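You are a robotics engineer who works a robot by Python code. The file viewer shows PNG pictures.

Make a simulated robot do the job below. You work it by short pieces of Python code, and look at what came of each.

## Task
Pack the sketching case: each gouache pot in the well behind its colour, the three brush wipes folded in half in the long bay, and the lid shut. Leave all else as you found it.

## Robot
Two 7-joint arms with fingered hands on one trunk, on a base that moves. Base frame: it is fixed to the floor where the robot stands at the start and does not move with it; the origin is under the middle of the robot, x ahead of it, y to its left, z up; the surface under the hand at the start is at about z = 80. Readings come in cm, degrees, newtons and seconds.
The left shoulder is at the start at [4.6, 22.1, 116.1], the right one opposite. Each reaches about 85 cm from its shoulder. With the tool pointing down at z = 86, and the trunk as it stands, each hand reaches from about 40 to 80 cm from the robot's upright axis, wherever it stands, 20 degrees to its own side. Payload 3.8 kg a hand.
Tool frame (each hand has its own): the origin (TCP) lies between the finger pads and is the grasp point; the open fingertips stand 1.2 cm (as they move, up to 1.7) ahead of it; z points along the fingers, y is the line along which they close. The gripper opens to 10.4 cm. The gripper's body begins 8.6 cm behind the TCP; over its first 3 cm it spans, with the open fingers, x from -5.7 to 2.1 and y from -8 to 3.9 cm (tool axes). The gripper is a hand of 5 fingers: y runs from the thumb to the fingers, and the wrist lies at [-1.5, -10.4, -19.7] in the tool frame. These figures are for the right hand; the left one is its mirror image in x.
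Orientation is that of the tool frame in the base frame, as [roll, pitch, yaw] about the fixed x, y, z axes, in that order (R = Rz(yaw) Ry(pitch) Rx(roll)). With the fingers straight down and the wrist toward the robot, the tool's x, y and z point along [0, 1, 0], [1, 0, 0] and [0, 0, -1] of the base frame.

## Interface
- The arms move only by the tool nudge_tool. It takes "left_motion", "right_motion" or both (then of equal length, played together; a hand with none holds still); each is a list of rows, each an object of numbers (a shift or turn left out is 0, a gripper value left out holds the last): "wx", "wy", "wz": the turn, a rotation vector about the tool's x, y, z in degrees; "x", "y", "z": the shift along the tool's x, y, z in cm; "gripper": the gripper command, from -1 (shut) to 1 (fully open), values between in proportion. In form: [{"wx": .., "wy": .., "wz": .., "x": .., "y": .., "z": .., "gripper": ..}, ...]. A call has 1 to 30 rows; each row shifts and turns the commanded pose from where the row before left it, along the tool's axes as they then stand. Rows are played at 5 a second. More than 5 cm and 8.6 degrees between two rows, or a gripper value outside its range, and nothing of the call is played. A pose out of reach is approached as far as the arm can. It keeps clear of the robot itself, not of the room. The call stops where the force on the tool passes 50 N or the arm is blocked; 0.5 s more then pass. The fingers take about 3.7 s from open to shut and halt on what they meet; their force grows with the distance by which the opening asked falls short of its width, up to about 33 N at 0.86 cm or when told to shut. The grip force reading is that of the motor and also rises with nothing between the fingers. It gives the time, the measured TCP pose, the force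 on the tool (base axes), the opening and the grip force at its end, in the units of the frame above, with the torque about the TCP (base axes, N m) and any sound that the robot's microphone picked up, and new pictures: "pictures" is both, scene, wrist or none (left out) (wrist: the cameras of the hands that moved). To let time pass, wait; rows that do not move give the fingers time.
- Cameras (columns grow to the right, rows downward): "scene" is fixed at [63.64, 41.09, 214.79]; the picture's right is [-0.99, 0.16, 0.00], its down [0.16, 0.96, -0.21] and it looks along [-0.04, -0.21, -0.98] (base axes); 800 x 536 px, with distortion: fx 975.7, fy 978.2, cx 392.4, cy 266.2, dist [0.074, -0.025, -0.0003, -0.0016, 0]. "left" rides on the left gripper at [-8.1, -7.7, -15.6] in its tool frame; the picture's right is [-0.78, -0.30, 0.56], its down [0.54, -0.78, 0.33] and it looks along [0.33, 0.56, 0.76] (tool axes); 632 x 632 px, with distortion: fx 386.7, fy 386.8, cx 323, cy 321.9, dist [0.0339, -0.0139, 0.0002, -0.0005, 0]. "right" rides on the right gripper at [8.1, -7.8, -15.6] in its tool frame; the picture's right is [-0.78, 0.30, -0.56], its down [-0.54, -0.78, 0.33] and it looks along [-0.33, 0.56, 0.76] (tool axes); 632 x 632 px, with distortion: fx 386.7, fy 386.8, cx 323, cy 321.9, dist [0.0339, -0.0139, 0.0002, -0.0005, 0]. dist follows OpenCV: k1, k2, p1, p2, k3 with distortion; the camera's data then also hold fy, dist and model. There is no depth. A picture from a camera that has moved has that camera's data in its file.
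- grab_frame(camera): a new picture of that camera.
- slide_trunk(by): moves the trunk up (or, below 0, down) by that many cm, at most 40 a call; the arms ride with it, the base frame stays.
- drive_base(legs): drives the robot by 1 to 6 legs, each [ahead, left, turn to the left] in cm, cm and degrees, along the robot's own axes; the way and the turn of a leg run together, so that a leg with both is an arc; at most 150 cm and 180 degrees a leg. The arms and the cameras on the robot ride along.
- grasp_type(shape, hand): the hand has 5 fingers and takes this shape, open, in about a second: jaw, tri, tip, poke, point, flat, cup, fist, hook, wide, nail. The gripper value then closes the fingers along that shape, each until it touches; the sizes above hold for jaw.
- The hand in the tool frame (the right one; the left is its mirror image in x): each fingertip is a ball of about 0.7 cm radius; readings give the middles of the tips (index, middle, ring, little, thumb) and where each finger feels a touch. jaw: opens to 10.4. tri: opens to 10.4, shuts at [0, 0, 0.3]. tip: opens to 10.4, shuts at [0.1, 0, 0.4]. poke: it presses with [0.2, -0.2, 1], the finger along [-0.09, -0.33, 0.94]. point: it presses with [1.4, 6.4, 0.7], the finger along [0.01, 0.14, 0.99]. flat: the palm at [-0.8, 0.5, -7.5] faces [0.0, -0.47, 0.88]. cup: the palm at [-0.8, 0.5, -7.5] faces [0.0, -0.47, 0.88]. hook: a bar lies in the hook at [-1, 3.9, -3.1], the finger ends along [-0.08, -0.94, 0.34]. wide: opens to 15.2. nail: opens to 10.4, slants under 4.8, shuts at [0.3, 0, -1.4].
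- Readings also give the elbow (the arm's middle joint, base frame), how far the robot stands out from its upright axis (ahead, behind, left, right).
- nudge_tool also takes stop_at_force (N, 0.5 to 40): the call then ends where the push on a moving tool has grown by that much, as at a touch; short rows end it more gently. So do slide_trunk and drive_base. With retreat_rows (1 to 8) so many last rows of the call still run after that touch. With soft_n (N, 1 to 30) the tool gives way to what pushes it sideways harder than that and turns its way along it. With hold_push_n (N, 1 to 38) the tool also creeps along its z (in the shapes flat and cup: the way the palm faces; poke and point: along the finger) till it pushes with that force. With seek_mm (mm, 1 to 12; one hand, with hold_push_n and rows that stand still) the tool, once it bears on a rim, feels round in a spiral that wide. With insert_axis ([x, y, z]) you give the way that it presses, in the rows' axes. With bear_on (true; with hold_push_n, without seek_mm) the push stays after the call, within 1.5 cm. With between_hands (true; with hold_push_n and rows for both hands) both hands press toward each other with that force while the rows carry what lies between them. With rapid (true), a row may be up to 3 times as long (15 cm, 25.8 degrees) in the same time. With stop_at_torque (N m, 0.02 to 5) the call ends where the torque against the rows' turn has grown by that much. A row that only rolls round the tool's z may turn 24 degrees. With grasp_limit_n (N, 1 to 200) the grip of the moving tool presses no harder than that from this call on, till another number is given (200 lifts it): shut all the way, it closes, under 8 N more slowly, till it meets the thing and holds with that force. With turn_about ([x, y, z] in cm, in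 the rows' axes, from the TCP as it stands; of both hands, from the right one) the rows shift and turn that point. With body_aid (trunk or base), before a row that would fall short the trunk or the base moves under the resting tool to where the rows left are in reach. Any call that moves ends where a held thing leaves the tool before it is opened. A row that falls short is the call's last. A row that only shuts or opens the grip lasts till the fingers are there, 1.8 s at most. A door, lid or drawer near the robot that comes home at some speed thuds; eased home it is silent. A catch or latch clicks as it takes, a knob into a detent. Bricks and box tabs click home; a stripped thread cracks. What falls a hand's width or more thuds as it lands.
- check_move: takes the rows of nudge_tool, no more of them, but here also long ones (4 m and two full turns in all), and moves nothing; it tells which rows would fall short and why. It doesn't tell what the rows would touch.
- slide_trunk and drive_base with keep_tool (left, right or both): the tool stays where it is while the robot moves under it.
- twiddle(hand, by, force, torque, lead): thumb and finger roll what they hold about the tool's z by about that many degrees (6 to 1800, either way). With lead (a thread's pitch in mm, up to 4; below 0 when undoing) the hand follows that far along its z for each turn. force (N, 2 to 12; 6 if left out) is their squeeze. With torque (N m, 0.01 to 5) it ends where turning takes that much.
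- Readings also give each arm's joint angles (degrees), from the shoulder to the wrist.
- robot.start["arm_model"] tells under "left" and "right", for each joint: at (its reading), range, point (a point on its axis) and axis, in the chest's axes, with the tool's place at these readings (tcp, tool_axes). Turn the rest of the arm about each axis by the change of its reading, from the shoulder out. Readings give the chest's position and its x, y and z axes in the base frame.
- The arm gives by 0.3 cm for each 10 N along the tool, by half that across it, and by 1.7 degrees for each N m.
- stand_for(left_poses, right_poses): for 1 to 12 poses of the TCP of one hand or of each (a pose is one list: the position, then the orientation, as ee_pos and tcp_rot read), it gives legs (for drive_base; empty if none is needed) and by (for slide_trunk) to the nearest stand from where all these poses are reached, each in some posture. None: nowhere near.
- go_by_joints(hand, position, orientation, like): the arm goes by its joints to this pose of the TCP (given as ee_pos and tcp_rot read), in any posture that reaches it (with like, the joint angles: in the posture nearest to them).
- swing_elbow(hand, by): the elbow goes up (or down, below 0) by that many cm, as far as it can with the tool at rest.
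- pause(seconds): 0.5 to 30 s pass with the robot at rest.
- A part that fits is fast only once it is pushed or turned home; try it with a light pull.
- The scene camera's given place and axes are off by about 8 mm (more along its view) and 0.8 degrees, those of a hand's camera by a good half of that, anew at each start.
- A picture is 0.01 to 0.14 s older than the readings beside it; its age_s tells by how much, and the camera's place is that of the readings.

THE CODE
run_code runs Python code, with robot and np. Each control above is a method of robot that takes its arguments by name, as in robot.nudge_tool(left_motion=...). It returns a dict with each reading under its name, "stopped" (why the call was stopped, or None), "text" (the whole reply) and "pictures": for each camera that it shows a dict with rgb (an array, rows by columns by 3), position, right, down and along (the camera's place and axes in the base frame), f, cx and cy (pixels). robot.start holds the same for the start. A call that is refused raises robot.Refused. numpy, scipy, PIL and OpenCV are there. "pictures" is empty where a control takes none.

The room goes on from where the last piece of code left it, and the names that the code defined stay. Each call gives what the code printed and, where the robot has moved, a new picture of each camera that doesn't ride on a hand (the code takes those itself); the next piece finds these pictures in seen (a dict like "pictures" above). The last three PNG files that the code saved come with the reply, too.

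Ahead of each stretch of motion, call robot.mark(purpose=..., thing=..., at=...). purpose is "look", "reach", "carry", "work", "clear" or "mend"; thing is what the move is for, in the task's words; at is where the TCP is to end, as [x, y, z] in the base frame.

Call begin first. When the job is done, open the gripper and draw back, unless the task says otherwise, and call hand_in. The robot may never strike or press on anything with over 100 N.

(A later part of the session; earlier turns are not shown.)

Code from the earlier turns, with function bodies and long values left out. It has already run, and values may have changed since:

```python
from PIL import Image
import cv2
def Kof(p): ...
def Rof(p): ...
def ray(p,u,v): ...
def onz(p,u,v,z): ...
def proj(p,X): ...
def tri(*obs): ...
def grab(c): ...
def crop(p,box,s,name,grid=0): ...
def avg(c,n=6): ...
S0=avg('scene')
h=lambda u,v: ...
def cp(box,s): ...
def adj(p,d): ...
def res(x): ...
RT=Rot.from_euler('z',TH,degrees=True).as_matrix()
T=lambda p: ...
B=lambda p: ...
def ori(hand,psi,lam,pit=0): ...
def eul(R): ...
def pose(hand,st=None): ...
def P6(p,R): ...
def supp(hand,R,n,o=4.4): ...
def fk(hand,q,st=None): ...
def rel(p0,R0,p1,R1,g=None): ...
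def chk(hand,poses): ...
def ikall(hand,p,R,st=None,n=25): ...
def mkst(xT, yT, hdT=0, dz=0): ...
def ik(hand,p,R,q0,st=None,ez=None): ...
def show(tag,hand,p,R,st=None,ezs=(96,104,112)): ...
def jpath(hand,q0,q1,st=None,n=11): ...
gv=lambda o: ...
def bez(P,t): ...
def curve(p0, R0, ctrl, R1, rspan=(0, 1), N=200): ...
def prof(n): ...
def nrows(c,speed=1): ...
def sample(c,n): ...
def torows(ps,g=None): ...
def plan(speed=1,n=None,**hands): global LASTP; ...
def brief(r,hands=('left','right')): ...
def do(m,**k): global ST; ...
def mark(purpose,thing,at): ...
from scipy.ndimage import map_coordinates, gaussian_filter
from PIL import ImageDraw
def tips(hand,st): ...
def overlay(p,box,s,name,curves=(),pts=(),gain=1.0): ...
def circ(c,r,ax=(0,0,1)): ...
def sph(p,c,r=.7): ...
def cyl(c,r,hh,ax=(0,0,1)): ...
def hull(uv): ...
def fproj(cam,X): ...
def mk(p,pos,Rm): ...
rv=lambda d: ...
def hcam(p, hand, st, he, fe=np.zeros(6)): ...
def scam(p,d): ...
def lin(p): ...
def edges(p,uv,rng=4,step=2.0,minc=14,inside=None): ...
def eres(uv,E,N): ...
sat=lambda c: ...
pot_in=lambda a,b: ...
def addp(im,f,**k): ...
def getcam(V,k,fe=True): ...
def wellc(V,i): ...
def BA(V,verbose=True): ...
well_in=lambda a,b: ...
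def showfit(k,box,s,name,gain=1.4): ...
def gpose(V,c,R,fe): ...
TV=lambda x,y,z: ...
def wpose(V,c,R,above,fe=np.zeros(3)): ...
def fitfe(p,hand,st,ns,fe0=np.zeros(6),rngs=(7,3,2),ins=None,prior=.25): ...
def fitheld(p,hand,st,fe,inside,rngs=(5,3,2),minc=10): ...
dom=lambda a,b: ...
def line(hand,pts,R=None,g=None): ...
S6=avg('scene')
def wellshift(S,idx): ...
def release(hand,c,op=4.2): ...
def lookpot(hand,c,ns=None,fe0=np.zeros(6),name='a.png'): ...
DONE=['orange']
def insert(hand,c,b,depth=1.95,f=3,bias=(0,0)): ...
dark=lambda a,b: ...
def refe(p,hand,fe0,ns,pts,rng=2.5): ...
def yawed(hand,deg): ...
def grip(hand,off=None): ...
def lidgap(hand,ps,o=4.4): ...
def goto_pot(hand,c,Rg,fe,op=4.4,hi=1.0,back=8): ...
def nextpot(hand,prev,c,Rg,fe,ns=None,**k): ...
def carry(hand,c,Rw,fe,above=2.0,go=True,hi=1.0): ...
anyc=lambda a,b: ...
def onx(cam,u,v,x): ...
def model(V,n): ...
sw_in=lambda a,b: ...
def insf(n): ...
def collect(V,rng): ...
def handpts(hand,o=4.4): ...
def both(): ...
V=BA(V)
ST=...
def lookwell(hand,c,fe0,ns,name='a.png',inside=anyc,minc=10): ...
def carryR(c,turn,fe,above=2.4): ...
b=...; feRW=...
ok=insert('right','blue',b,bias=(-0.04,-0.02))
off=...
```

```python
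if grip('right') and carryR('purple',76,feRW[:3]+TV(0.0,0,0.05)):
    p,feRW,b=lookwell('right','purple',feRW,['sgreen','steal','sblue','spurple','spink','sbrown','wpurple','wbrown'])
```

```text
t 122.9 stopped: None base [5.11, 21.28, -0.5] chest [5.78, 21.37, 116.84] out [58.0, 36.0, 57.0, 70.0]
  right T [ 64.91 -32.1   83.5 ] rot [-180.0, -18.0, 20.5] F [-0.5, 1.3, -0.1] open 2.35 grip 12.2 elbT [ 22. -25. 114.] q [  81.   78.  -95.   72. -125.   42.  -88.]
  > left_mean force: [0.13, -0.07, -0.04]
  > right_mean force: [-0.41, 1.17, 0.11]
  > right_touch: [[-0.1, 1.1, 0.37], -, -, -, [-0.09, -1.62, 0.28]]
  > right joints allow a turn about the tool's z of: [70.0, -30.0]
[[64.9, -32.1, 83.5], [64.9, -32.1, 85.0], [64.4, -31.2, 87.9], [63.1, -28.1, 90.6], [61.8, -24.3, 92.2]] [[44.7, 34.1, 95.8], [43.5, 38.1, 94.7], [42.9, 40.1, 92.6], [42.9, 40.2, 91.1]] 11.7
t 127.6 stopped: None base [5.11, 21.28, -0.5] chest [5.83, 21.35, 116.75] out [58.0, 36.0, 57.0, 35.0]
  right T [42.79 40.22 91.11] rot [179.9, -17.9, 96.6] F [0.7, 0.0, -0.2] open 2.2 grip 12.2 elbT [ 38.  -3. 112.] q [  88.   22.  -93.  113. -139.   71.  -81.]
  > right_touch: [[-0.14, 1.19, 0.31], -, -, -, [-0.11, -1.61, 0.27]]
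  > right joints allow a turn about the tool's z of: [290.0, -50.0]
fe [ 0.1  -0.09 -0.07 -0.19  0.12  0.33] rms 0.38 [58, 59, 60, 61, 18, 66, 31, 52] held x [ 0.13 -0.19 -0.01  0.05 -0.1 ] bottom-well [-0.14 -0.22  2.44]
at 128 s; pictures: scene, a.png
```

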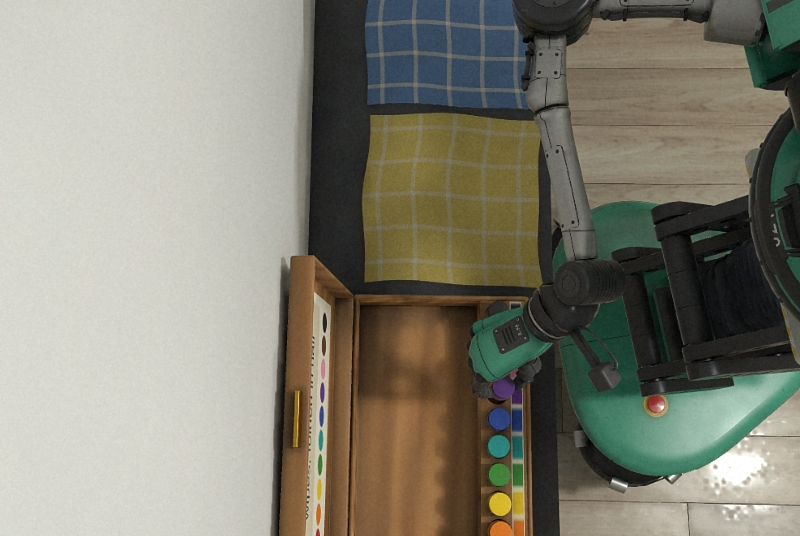

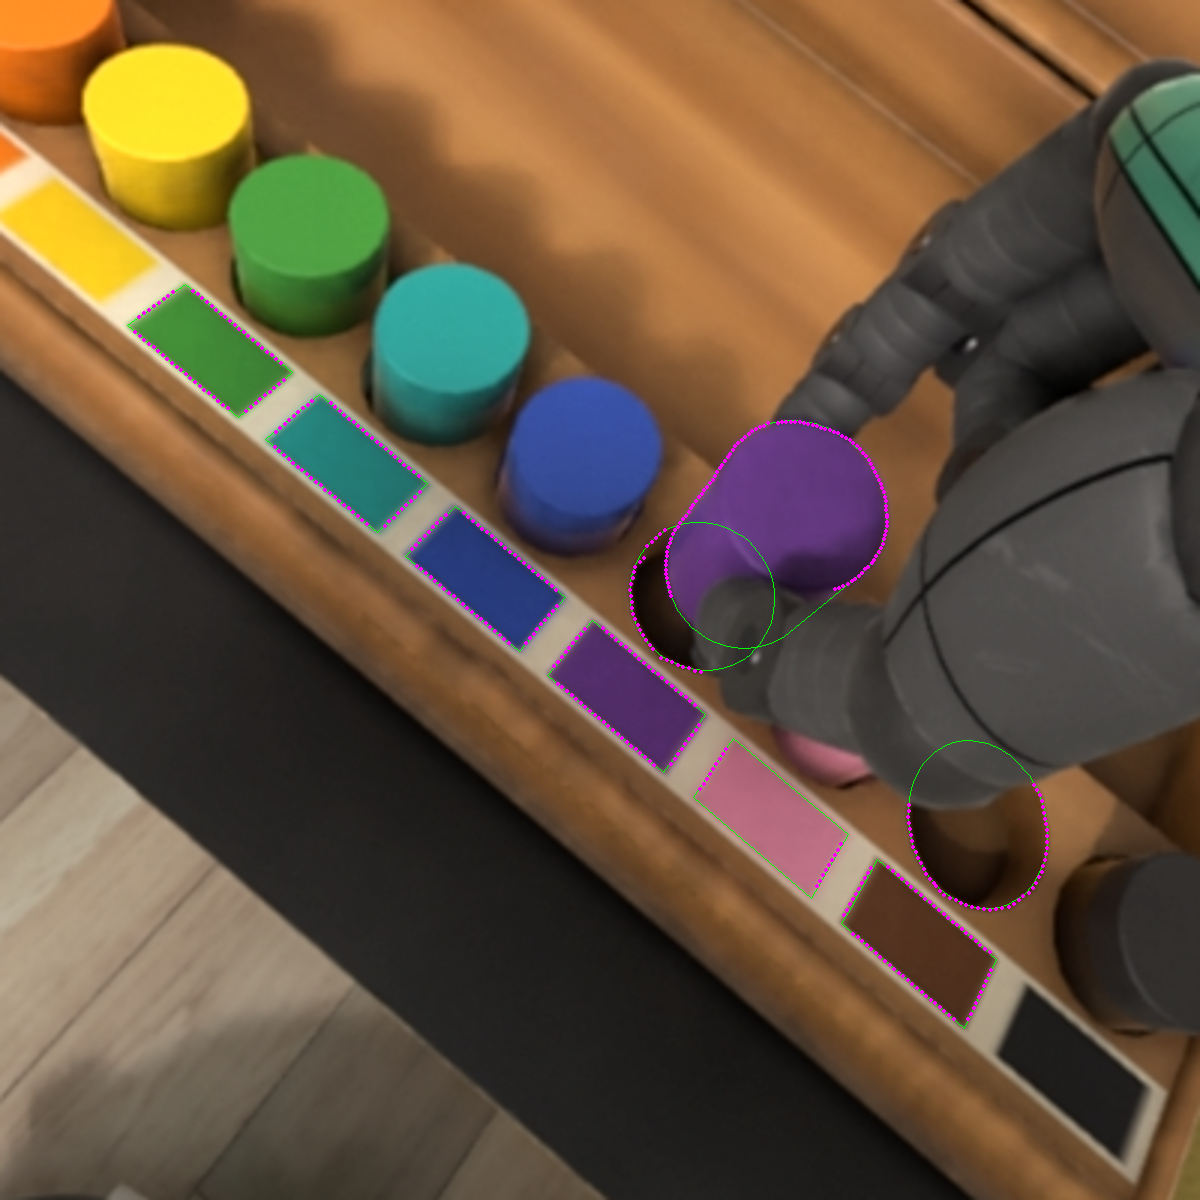

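```python
ok=insert('right','purple',b,bias=(-0.04,-0.02));print(ok)
if ok:
    DONE.append('purple')
    p,feR,off=nextpot('right','purple','brown',ori('right',-52,-15),np.array([-.2,-.17,-.03,0,0,0]),hi=1.0,back=10)
```

```text
t 130.3 stopped: stopped in row 10 (right hand): the force on the tool changed by as much as was asked; the commanded pose now lies on the row's line, as far along as the tool got base [5.11, 21.28, -0.5] chest [5.83, 21.37, 116.74] out [58.0, 36.0, 57.0, 35.0]
  right T [42.93 40.45 87.15] rot [179.9, -17.9, 96.6] F [1.1, 0.7, 0.4] open 2.2 grip 12.6 elbT [ 38.  -2. 110.] q [  84.   21.  -97.  111. -144.   68.  -80.]
  > right_touch: [[-0.1, 1.22, 0.37], -, -, -, [0.02, -1.54, 0.33]]
  > right joints allow a turn about the tool's z of: [320.0, -60.0]
  > stopped in row 10 (right hand): the force on the tool changed by as much as was asked; the commanded pose now lies on the row's line, as far along as the tool got
went [ 0.03  0.04 -1.52]
True
wall gap 2.17 lid gap 13.2 [[42.9, 40.5, 87.2], [42.9, 40.4, 88.7], [43.2, 38.8, 91.3], [43.8, 34.7, 92.9], [60.7, -34.7, 90.4], [62.6, -38.0, 88.0], [63.3, -38.6, 85.1], [63.3, -38.6, 83.5]]
t 132.0 stopped: None base [5.11, 21.28, -0.5] chest [5.82, 21.36, 116.75] out [58.0, 36.0, 57.0, 35.0]
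  right T [42.84 40.45 87.13] rot [179.9, -18.0, 96.6] F [1.3, 0.5, 0.3] open 3.98 grip 0.0 elbT [ 38.  -2. 110.] q [  84.   21.  -97.  111. -144.   68.  -80.]
  > left_mean force: [0.09, -0.12, -0.03]
  > right_mean force: [1.05, 0.53, 0.42]
  > right joints allow a turn about the tool's z of: [320.0, -60.0]
wall gap 2.17 lid gap 13.2 [[42.8, 40.5, 87.1], [42.9, 40.4, 88.7], [43.1, 38.8, 91.3], [43.7, 34.7, 92.9], [60.7, -34.7, 90.4], [62.6, -38.0, 88.0], [63.3, -38.6, 85.1], [63.3, -38.6, 83.5]]
t 137.0 stopped: None base [5.11, 21.28, -0.5] chest [5.82, 21.38, 116.67] out [58.0, 36.0, 57.0, 76.0]
  right T [ 63.38 -38.67  83.55] rot [179.7, -15.2, 28.6] F [0.5, 0.5, 0.1] open 4.15 grip 0.0 elbT [ 22. -26. 114.] q [  81.   79.  -97.   60. -106.   34. -118.]
  > right joints allow a turn about the tool's z of: [50.0, -10.0]
fe [-0.32 -0.11 -0.13  0.15 -0.06 -0.  ] rms 0.59 pot - pinch: T [ 0.09 -0.01  0.07] tool [ 0.08  0.06 -0.05]
at 137 s; pictures: scene, b.png, a.png
```

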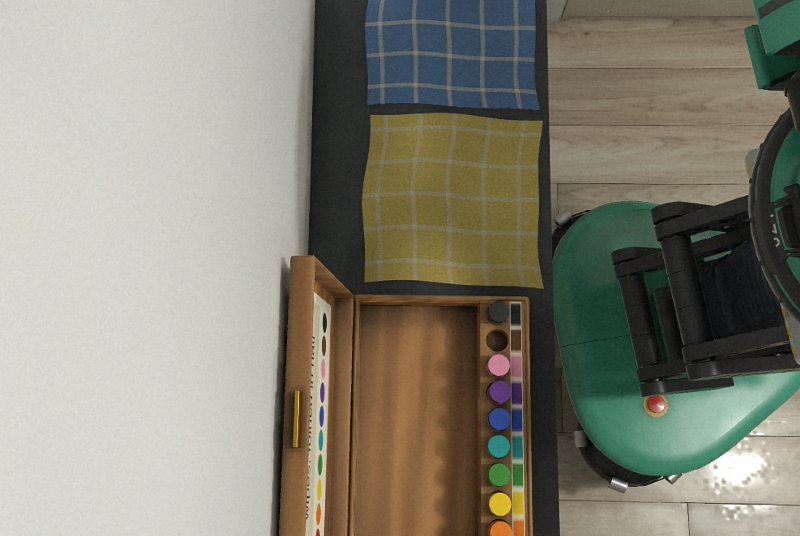

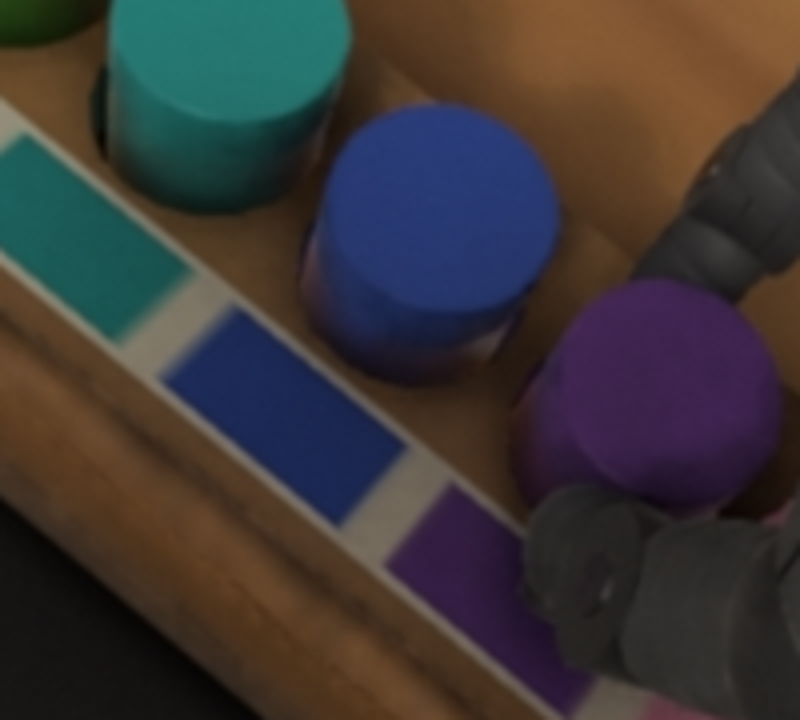

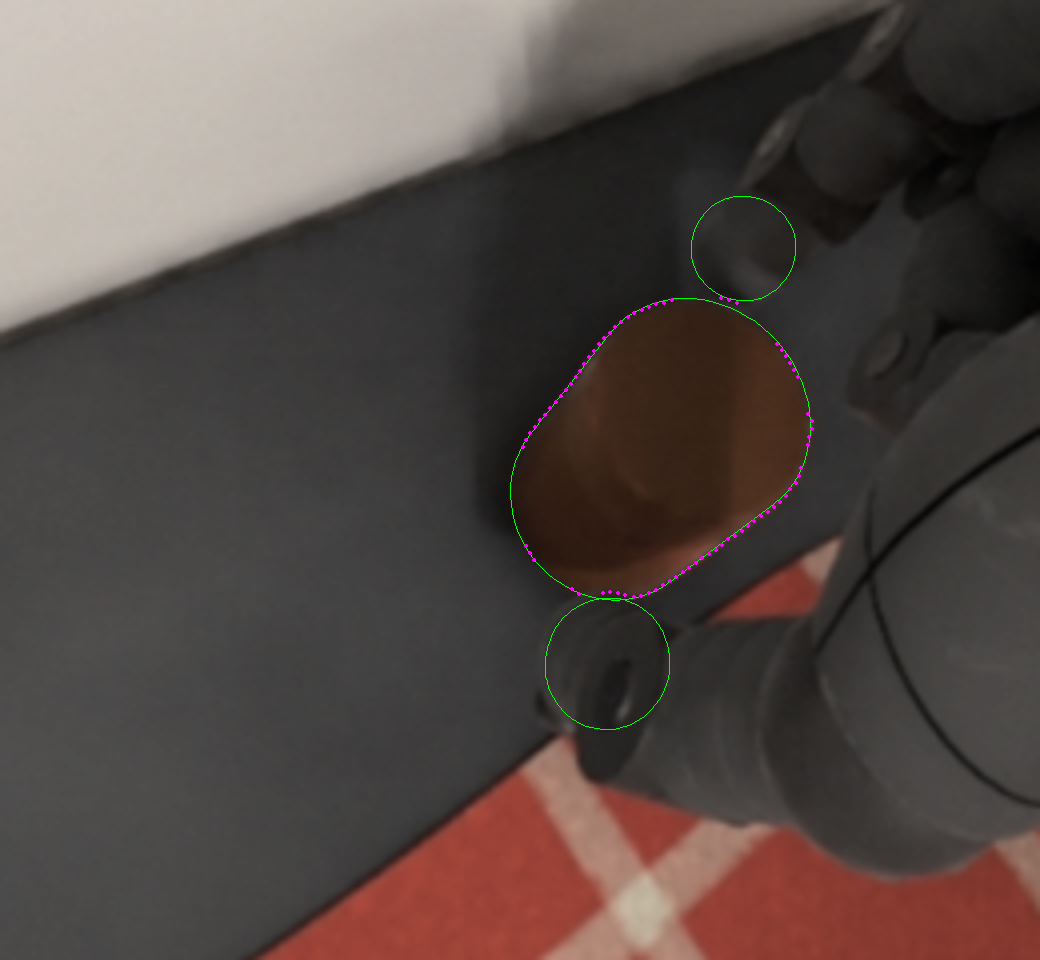

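```python
if grip('right') and carryR('brown',66,feRW[:3]+TV(0.03,0,0.03)):
    p,feRW,b=lookwell('right','brown',feRW,['sblue','spurple','sbrown','sblack','wbrown'],inside=lambda a,b:np.linalg.norm(a-b)>15,minc=8)
```

```text
t 138.5 stopped: None base [5.11, 21.28, -0.5] chest [5.81, 21.38, 116.68] out [58.0, 36.0, 57.0, 76.0]
  right T [ 63.38 -38.69  83.5 ] rot [179.7, -15.2, 28.6] F [0.5, 0.5, 0.1] open 2.23 grip 12.2 elbT [ 22. -26. 114.] q [  81.   79.  -97.   60. -106.   34. -118.]
  > left_mean force: [-0.01, 0.09, -0.09]
  > right_mean force: [0.35, 0.3, 0.01]
  > right_touch: [[-0.01, 1.08, 0.35], -, -, -, [0.01, -1.79, 0.24]]
  > right joints allow a turn about the tool's z of: [50.0, -10.0]
[[63.4, -38.7, 83.5], [63.3, -38.6, 85.1], [62.8, -37.7, 88.1], [61.5, -34.4, 90.8], [60.2, -30.3, 92.4]] [[44.6, 26.7, 95.8], [43.4, 30.9, 94.8], [42.8, 33.1, 92.7], [42.8, 33.2, 91.1]] 13.7
t 143.0 stopped: None base [5.11, 21.28, -0.5] chest [5.81, 21.38, 116.7] out [58.0, 36.0, 57.0, 41.0]
  right T [42.92 33.25 91.21] rot [179.9, -15.4, 94.4] F [1.7, 0.3, -0.3] open 2.23 grip 12.3 elbT [ 37.  -8. 112.] q [  89.   34.  -94.  124. -138.   73.  -82.]
  > right_touch: [[-0.13, 1.14, 0.37], -, -, -, [-0.01, -1.64, 0.37]]
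  > right joints allow a turn about the tool's z of: [290.0, -50.0]
fe [ 0.09 -0.03 -0.05 -0.2   0.08  0.32] rms 0.32 [62, 61, 61, 62, 32] held x [ 0.09 -0.08  0.    0.58 -2.7 ] bottom-well [0.07 0.03 2.56]
at 143 s; pictures: scene, a.png
```

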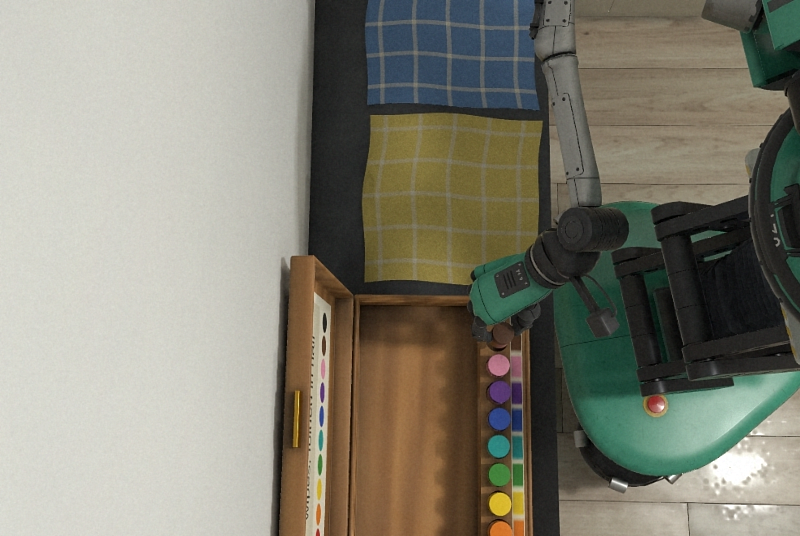

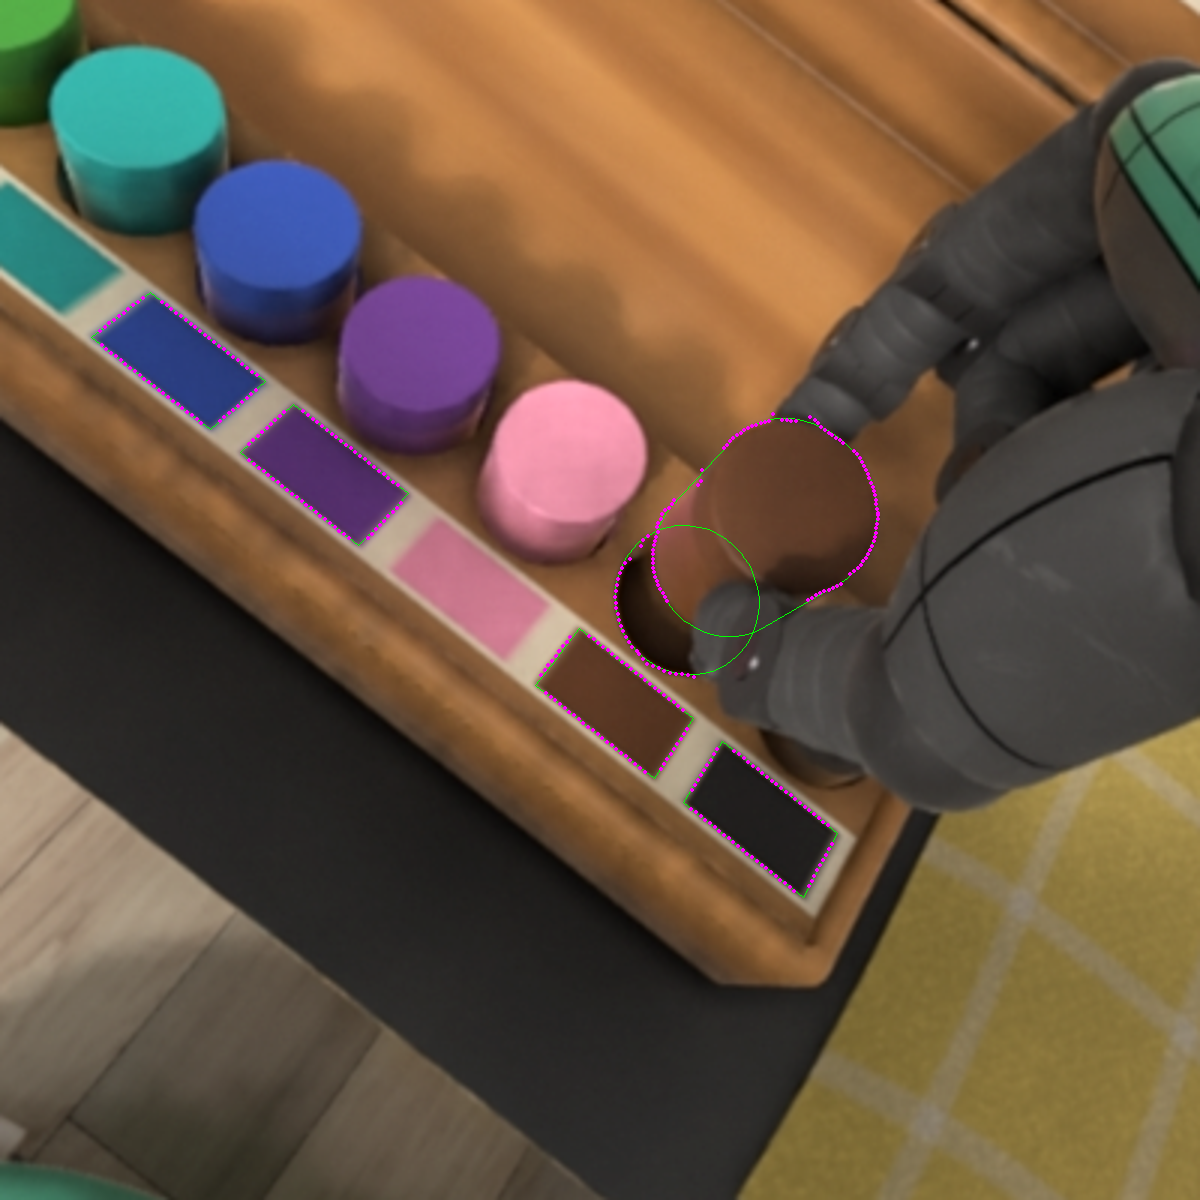

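```python
ok=insert('right','brown',b,bias=(0.0,-0.01));print(ok)
```

```text
t 145.9 stopped: stopped in row 11 (right hand): the force on the tool changed by as much as was asked; the commanded pose now lies on the row's line, as far along as the tool got base [5.11, 21.28, -0.5] chest [5.82, 21.39, 116.7] out [58.0, 36.0, 57.0, 41.0]
  right T [42.91 33.26 87.09] rot [179.9, -15.4, 94.4] F [1.0, 0.1, 1.2] open 2.12 grip 12.0 elbT [ 37.  -8. 110.] q [  85.   33.  -98.  122. -145.   70.  -80.]
  > right_touch: [[0.09, 1.24, 0.43], -, -, -, [0.14, -1.62, 0.27]]
  > right joints allow a turn about the tool's z of: [320.0, -120.0]
  > stopped in row 11 (right hand): the force on the tool changed by as much as was asked; the commanded pose now lies on the row's line, as far along as the tool got
went [ 0.05  0.05 -1.56]
True
at 146 s; pictures: scene, b.png
```

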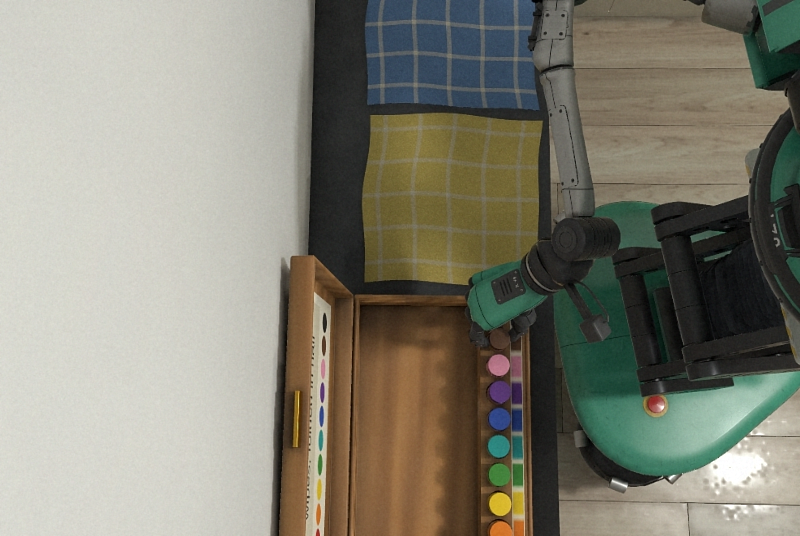

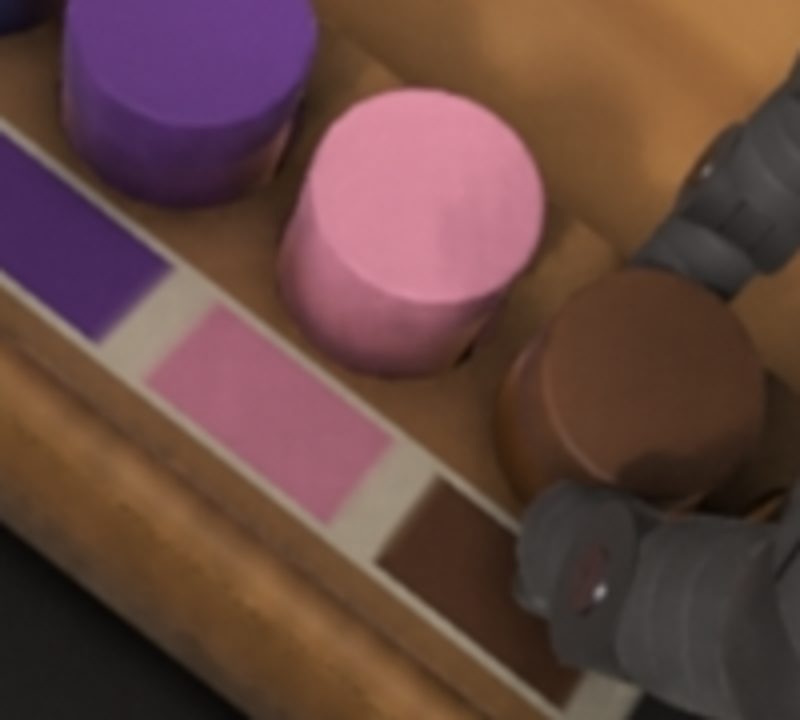

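```python
DONE.append('brown')
cS=scam(S0,V['scene'])
def topview(S,z,x0=30,x1=70,y0=-22,y1=62,res=0.08,cam=None):
    cam=cam or scam(S,V['scene']);ys=np.arange(y1,y0,-res);xs=np.arange(x1,x0,-res)
    Y,X=np.meshgrid(ys,xs);P=np.c_[X.ravel(),Y.ravel(),np.full(X.size,z)]@RT.T
    uv=fproj(cam,P).astype(np.float32).reshape(*X.shape,2)
    return cv2.remap(S['rgb'],uv[...,0],uv[...,1],cv2.INTER_CUBIC),xs,ys
def savetop(S,z,name,gain=1.2,**k):
    I,xs,ys=topview(S,z,**k);im=Image.fromarray(np.clip(I*gain,0,255).astype(np.uint8));d=ImageDraw.Draw(im);res=xs[0]-xs[1]
    for x in range(int(np.ceil(xs[-1]/5))*5,int(xs[0])+1,5):
        r_=(xs[0]-x)/res;d.line([(0,r_),(10,r_)],fill='cyan');d.text((12,r_-5),str(x),fill='cyan')
    for y in range(int(np.ceil(ys[-1]/5))*5,int(ys[0])+1,5):
        c_=(ys[0]-y)/res;d.line([(c_,0),(c_,10)],fill='cyan');d.text((c_+2,10),str(y),fill='cyan')
    im.save(name)
I,xs,ys=topview(S6,80.1);If=I.astype(float)
ym=(If[...,0]>If[...,2]+25)&(If[...,1]>0.8*If[...,0])&(xs[:,None]<62.5)&(xs[:,None]>34.6)&(ys[None]<26)&(ys[None]>-1.3)
bm=(If[...,2]>If[...,0]+15)&(xs[:,None]<62.5)&(xs[:,None]>34.6)&(ys[None]<-1)
for y in (24,21.3,12,3.2,1):
    j=np.argmin(abs(ys-y));v=xs[ym[:,j]];print('yellow',y,v.min().round(2),v.max().round(2),((v.min()+v.max())/2).round(2))
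i=np.argmin(abs(xs-48.6));v=ys[ym[i]];print('yellow y',v.min(),v.max());v=ys[bm[i]];print('blue left',v.max())
for y in (-4.5,-6.5,-12,-17):
    j=np.argmin(abs(ys-y));v=xs[bm[:,j]];print('blue',y,v.min().round(2),v.max().round(2),((v.min()+v.max())/2).round(2))
savetop(S6,80.1,'a.png')
RLc=ori('left',0,-2);RRc=ori('right',0,-20)
yL=TV(48.3,21.2,81.7);yR=TV(48.3,3.2,81.8)
def reach_y():
    pr=pose('right')[0];pl=pose('left')[0]
    return plan(left=dict(ctrl=[TV(48,35,100),yL+TV(0,-1,16),yL+TV(0,0,8),yL],R=RLc,rspan=(0,0.7),g=gv(4.0)),right=dict(ctrl=[pr+TV(0,0,9),pr+TV(2,-8,10),yR+TV(0,0,12),yR+TV(0,0,6),yR],R=RRc,rspan=(0.1,0.8),g=gv(4.0)))
m=reach_y();print(robot.check_move(**m)['text'])
def handgap(A,Bq,o=4):
    best=99
    for (p,R),(q,Q) in zip(A,Bq):
        P1=handpts('left',o);P2=handpts('right',o);X=P1[:,:3]@R.T+p;Y=P2[:,:3]@Q.T+q
        best=min(best,(np.linalg.norm(X[:,None]-Y[None],axis=2)-P1[:,3:]-P2[:,3]).min())
    return round(float(best),1)
print(handgap(LASTP['left'],LASTP['right']));print(np.c_[[T(p) for p,R in LASTP['left']],[T(p) for p,R in LASTP['right']]].round(1))
```

```text
yellow 24 35.92 60.96 48.44
yellow 21.3 36.24 60.96 48.6
yellow 12 36.08 61.44 48.76
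yellow 3.2 35.68 60.4 48.04
yellow 1 35.28 60.4 47.84
yellow y -0.9599999999986579 24.4800000000008
blue left -2.9599999999986153
blue -4.5 46.32 60.8 53.56
blue -6.5 36.24 60.8 48.52
blue -12 36.0 61.2 48.6
blue -17 35.92 61.12 48.52
every row is in reach
left fingertips at the last pose, as now bent (base frame): [[54.0, 12.3, 81.1], [51.1, 13.8, 86.3], [51.1, 15.5, 87.1], [51.1, 16.7, 87.7], [48.4, 13.3, 81.3]]
right fingertips at the last pose, as now bent (base frame): [[49.7, -5.0, 81.5], [47.4, -7.7, 87.1], [46.9, -9.4, 87.1], [46.6, -10.7, 87.3], [46.0, -4.4, 81.6]]
1.0
[[ 47.6  71.7 100.1  42.9  33.3  87.1]
 [ 47.6  70.2 100.1  42.9  33.2  88.1]
 [ 47.6  67.2 100.   43.   32.8  90.1]
 [ 47.7  62.9 100.   43.4  31.1  92.4]
 [ 47.7  58.5  99.9  43.9  28.5  93.7]
 [ 47.8  54.2  99.8  44.4  25.7  94.3]
 [ 47.8  49.9  99.5  45.   22.8  94.5]
 [ 47.9  45.6  99.2  45.5  20.   94.3]
 [ 48.   41.3  98.8  46.   17.1  93.9]
 [ 48.   37.   98.2  46.5  14.3  93.3]
 [ 48.1  32.7  97.3  46.9  11.5  92.4]
 [ 48.2  28.6  96.   47.4   8.9  91.2]
 [ 48.2  24.9  93.8  47.8   6.5  89.7]
 [ 48.3  22.2  90.4  48.1   4.5  87.5]
 [ 48.3  21.3  86.2  48.3   3.4  84.9]
 [ 48.3  21.2  83.2  48.3   3.2  82.8]
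 [ 48.3  21.2  81.7  48.3   3.2  81.8]]
at 146 s; pictures: scene, a.png
```

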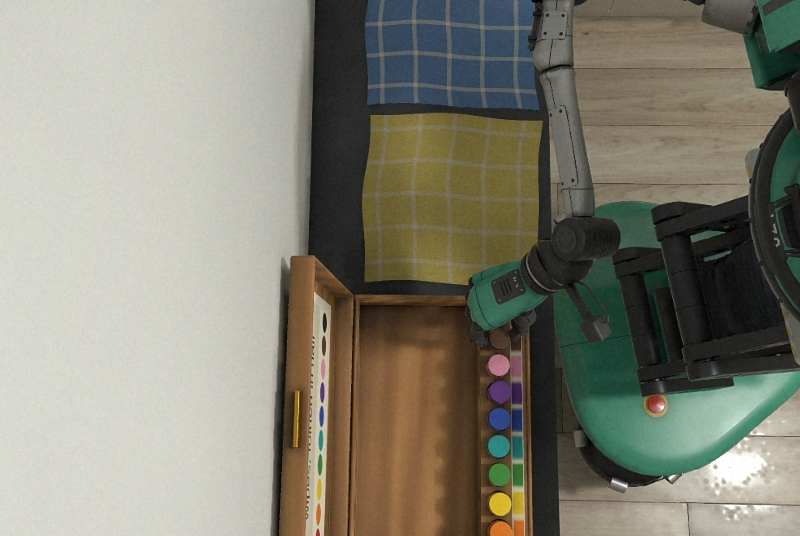

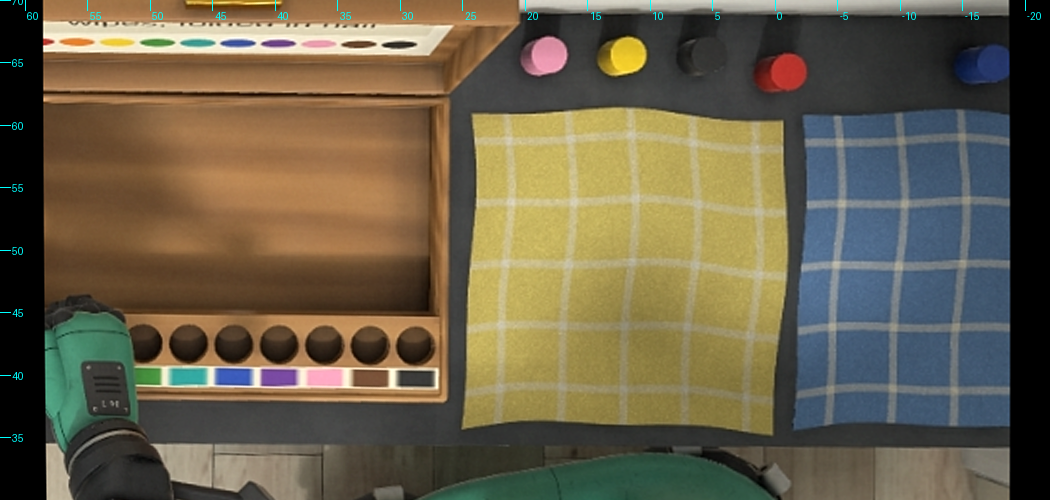

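```python
RRc=ori('right',0,-22)
yL=TV(48.7,21.1,81.75);yR=TV(48.0,2.2,81.85)
release('right','brown')
m=reach_y();print(handgap(LASTP['left'],LASTP['right']));ck=robot.check_move(**m)['text'];print(ck[:60])
if ck.startswith('every'):
    mark('reach','yellow brush wipe',yL);do(m)
    La=avg('left',3);Ra=avg('right',3)
    Image.fromarray(np.hstack([La['rgb'],Ra['rgb']])).save('a.png')
```

```text
t 147.4 stopped: None base [5.11, 21.28, -0.5] chest [5.81, 21.39, 116.7] out [58.0, 36.0, 57.0, 41.0]
  right T [42.89 33.25 87.05] rot [179.9, -15.4, 94.4] F [0.8, 0.2, 0.3] open 4.33 grip 0.1 elbT [ 37.  -8. 110.] q [  85.   33.  -98.  122. -145.   70.  -80.]
  > left_mean force: [0.01, -0.05, -0.12]
  > right_mean force: [0.89, 0.26, 0.69]
  > right joints allow a turn about the tool's z of: [320.0, -120.0]
2.4
every row is in reach
left fingertips at the last pose, as n
t 151.3 stopped: None base [5.11, 21.28, -0.5] chest [5.8, 21.36, 116.75] out [51.0, 36.0, 35.0, 58.0]
  left T [48.69 21.13 81.74] rot [180.0, 1.9, 80.4] F [0.1, 0.0, 0.0] open 3.9 grip 0.0 elbT [ 25.  53. 100.] q [ 61.  16. -80. 101.  22. -82.  72.]
  right T [47.99  2.15 81.98] rot [-179.9, -22.0, 80.4] F [1.3, 0.8, -0.5] open 4.03 grip 0.0 elbT [ 17. -28. 115.] q [  74.   90.  -99.  127. -145.   30.  -97.]
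  > left joints allow a turn about the tool's z of: [160.0, -110.0]
  > right joints allow a turn about the tool's z of: [320.0, -10.0]
at 151 s; pictures: scene, a.png
```

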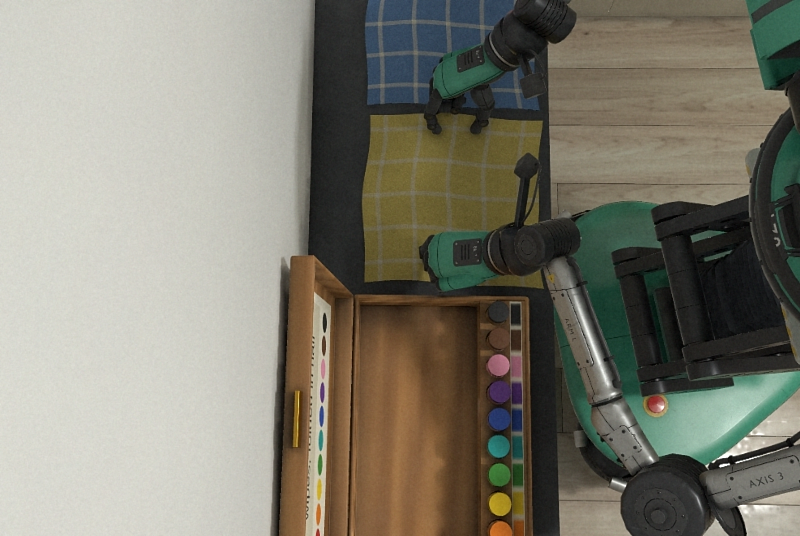

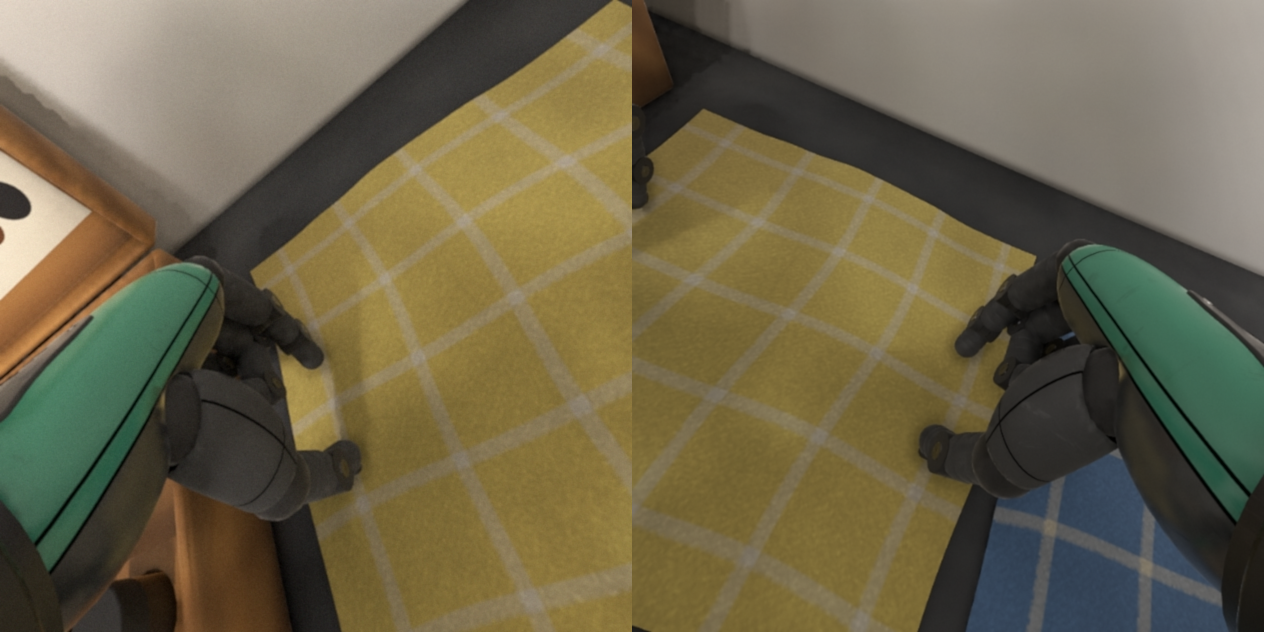

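```python
mark('work','yellow brush wipe',yL-[0,0,0.6])
do({'left_motion':[{}]*5,'right_motion':[{}]*5},hold_push_n=4)
print(ST['left_fingertips'],ST['right_fingertips'])
```

```text
t 152.8 stopped: None base [5.11, 21.28, -0.5] chest [5.7, 21.38, 116.75] out [51.0, 36.0, 35.0, 58.0]
  left T [48.63 21.03 81.24] rot [179.9, 2.0, 80.4] F [0.5, 0.6, 5.0] open 4.17 grip 0.2 elbT [ 25.  53. 100.] q [ 61.  16. -80. 100.  21. -81.  72.]
  right T [47.94  2.43 81.44] rot [-180.0, -21.9, 80.3] F [0.3, -1.7, 5.5] open 4.03 grip 0.0 elbT [ 17. -27. 115.] q [  74.   89. -100.  126. -147.   30.  -95.]
  > left_mean force: [0.24, 0.22, 1.99]
  > right_mean force: [0.68, -0.25, 1.56]
  > right_touch: [[-0.53, 2.87, 1.1], -, -, -, [-0.6, -2.99, 1.14]]
  > left joints allow a turn about the tool's z of: [160.0, -60.0]
  > right joints allow a turn about the tool's z of: [320.0, -10.0]
[[0.02, 2.83, 0.43], [0.82, -0.3, -4.7], [2.56, -0.76, -5.61], [3.6, -0.76, -6.26], [0.08, -2.81, 0.26]] [[0.02, 2.71, 0.43], [-0.81, -0.39, -4.65], [-2.46, -0.73, -5.45], [-3.57, -0.82, -6.19], [-0.01, -2.78, 0.27]]
at 153 s; pictures: scene
```

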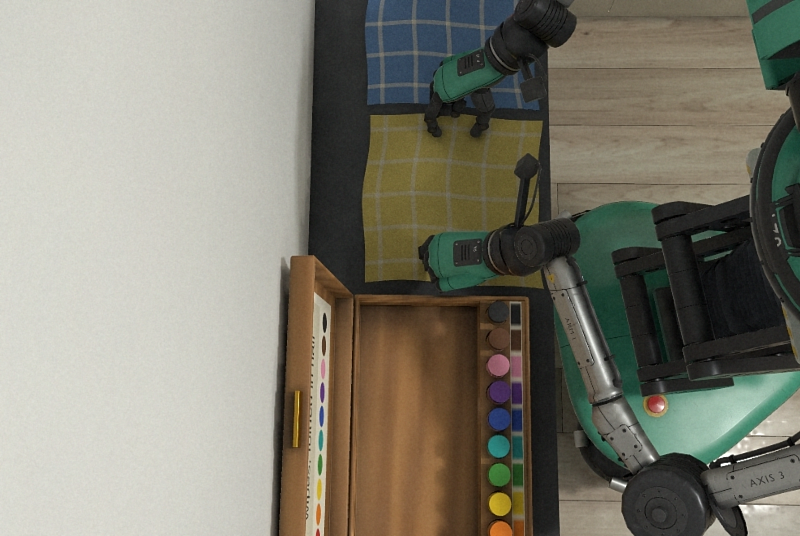

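```python
print(ST['left_torque'],ST['right_torque'])
if np.linalg.norm(ST['left_torque'])<0.2:
    do({'left_motion':[{'gripper':-1}]*9,'right_motion':[{'gripper':-1}]*9},hold_push_n=4,grasp_limit_n=20)
    print(ST['left_fingertips'],ST['right_fingertips'])
La=avg('left',3);Ra=avg('right',3)
Image.fromarray(np.hstack([La['rgb'],Ra['rgb']])).save('a.png')
```

```text
[0.04, 0.04, 0.02] [-0.05, 0.09, 0.01]
t 159.5 stopped: None base [5.11, 21.28, -0.5] chest [5.73, 21.39, 116.74] out [51.0, 36.0, 35.0, 58.0]
  left T [48.62 21.01 81.09] rot [179.9, 2.1, 80.3] F [0.1, -1.6, 4.4] open 0.0 grip 19.7 elbT [ 25.  53. 100.] q [ 61.  16. -80. 100.  21. -81.  72.]
  right T [47.89  2.43 81.49] rot [-179.9, -22.0, 80.4] F [0.9, 1.8, 3.5] open 0.0 grip 20.0 elbT [ 17. -27. 115.] q [  74.   89. -100.  126. -147.   30.  -95.]
  > left_mean force: [0.01, -0.9, 4.07]
  > right_mean force: [0.91, 1.98, 3.57]
  > left joints allow a turn about the tool's z of: [160.0, -60.0]
  > right joints allow a turn about the tool's z of: [320.0, -10.0]
[[-0.35, -0.12, 0.23], [0.85, -0.27, -5.88], [2.5, -0.54, -6.56], [3.68, -0.52, -6.93], [0.28, -0.83, 0.08]] [[0.19, 0.0, 0.22], [-0.86, -0.36, -5.78], [-2.53, -0.55, -6.58], [-3.68, -0.55, -7.04], [-0.07, -0.72, 0.31]]
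at 160 s; pictures: scene, a.png
```

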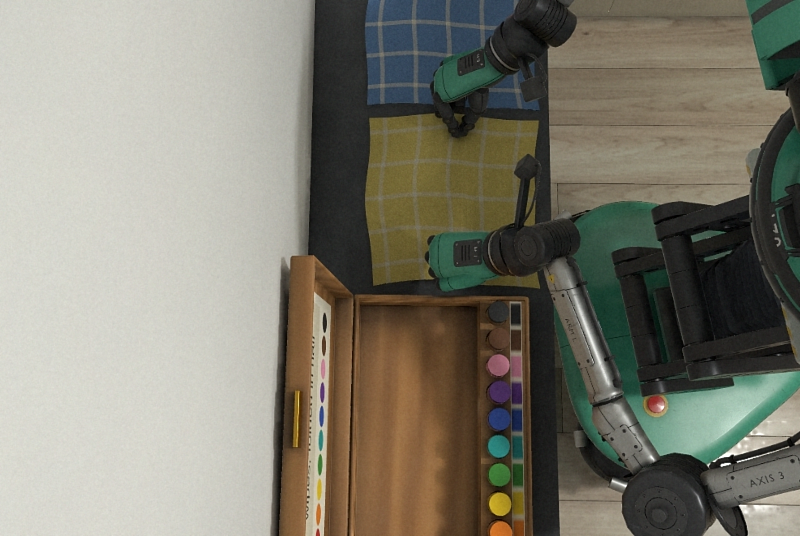

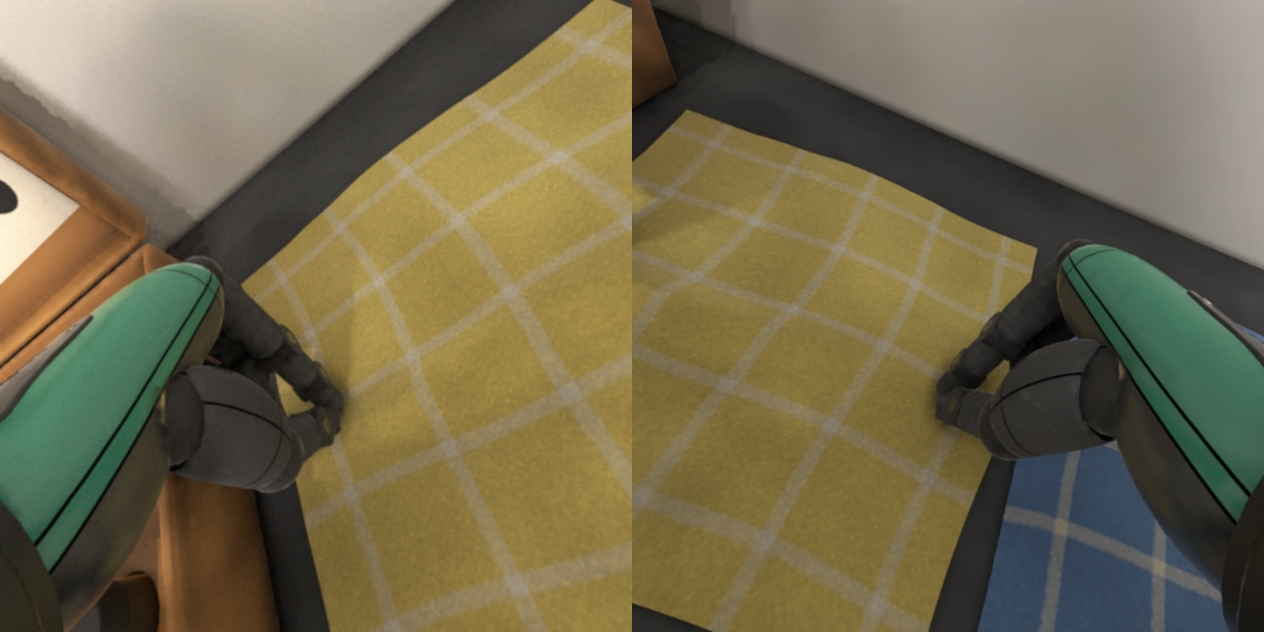

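```python
def two(ctrlL,ctrlR=None,RL=None,RR=None,speed=0.6,gl=None,gr=None,rspan=(0,1),n=None):
    pl,Rl=pose('left');pr,Rr=pose('right');ctrlR=ctrlL if ctrlR is None else ctrlR
    return plan(speed=speed,n=n,left=dict(ctrl=[pl+TV(*c) for c in ctrlL],R=Rl if RL is None else RL,g=gl,rspan=rspan),right=dict(ctrl=[pr+TV(*c) for c in ctrlR],R=Rr if RR is None else RR,g=gr,rspan=rspan))
def wr(name='a.png',gain=1.3):
    global La,Ra
    La=avg('left',3);Ra=avg('right',3);Image.fromarray(np.clip(np.hstack([La['rgb'],Ra['rgb']])*gain,0,255).astype(np.uint8)).save(name)
mark('work','yellow brush wipe',pose('left')[0]+[0,0,6])
do(two([(0,0,6)],speed=0.35));wr()
```

```text
t 161.3 stopped: stopped in row 4 (left hand): the held thing left the tool; the commanded pose is now the measured one base [5.11, 21.28, -0.5] chest [5.79, 21.36, 116.75] out [51.0, 36.0, 35.0, 58.0]
  left T [48.66 21.06 84.68] rot [180.0, 2.0, 80.4] F [0.0, -0.2, 0.0] open 0.0 grip 19.8 elbT [ 26.  53. 100.] q [ 63.  15. -77. 103.  24. -85.  71.]
  right T [47.95  2.43 85.16] rot [-180.0, -21.9, 80.4] F [1.5, 0.3, -0.5] open 0.0 grip 2.9 elbT [ 16. -28. 115.] q [  76.   93.  -96.  130. -137.   33. -103.]
  > left joints allow a turn about the tool's z of: [170.0, -120.0]
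  > right joints allow a turn about the tool's z of: [320.0, -10.0]
  > stopped in row 4 (left hand): the held thing left the tool; the commanded pose is now the measured one
at 161 s; pictures: scene, a.png
```

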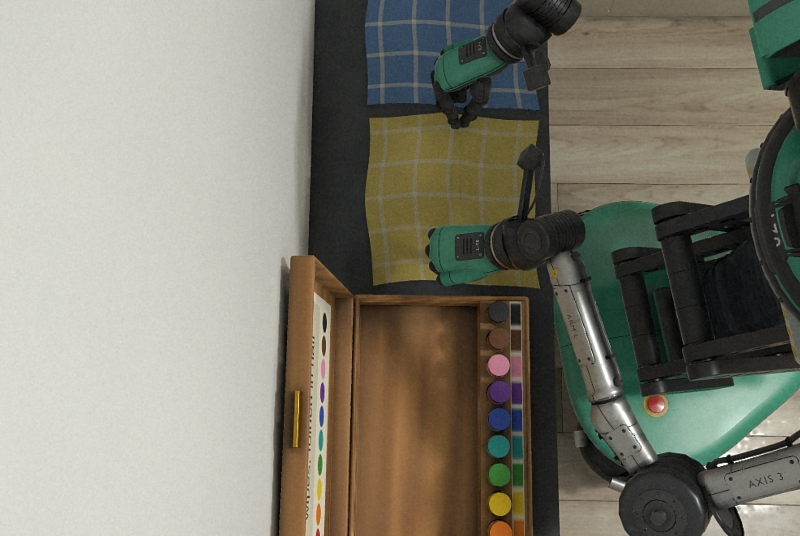

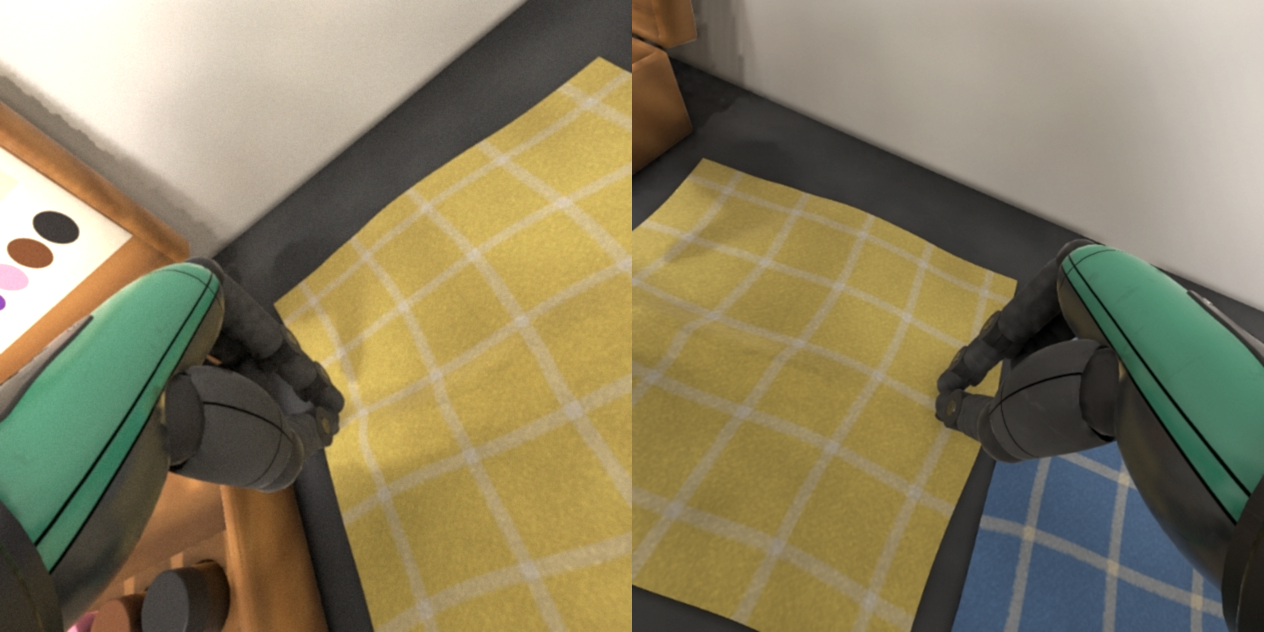

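```python
La=avg('left',10);Ra=avg('right',10);Sa=avg('scene',10)
def enh(p,box,s,name,lo=2,hi=98):
    a=p['rgb'].astype(float)[box[1]:box[3],box[0]:box[2]];g=gaussian_filter(a[...,0]*.5+a[...,1]*.5,1.0);m_=(a[...,0]>a[...,2]+20)
    l,hh=np.percentile(g[m_],[lo,hi]);im=Image.fromarray(np.clip((g-l)/(hh-l)*255,0,255).astype(np.uint8));im.resize((int(im.width*s),int(im.height*s)),Image.BICUBIC).save(name)
enh(La,(240,30,632,632),2,'a.png');enh(Ra,(0,130,420,632),2.4,'b.png')
savetop(Sa,80.1,'c.png',x0=32,x1=64,y0=-5,y1=29,res=0.035)
```

```text
at 161 s; pictures: a.png, b.png, c.png
```

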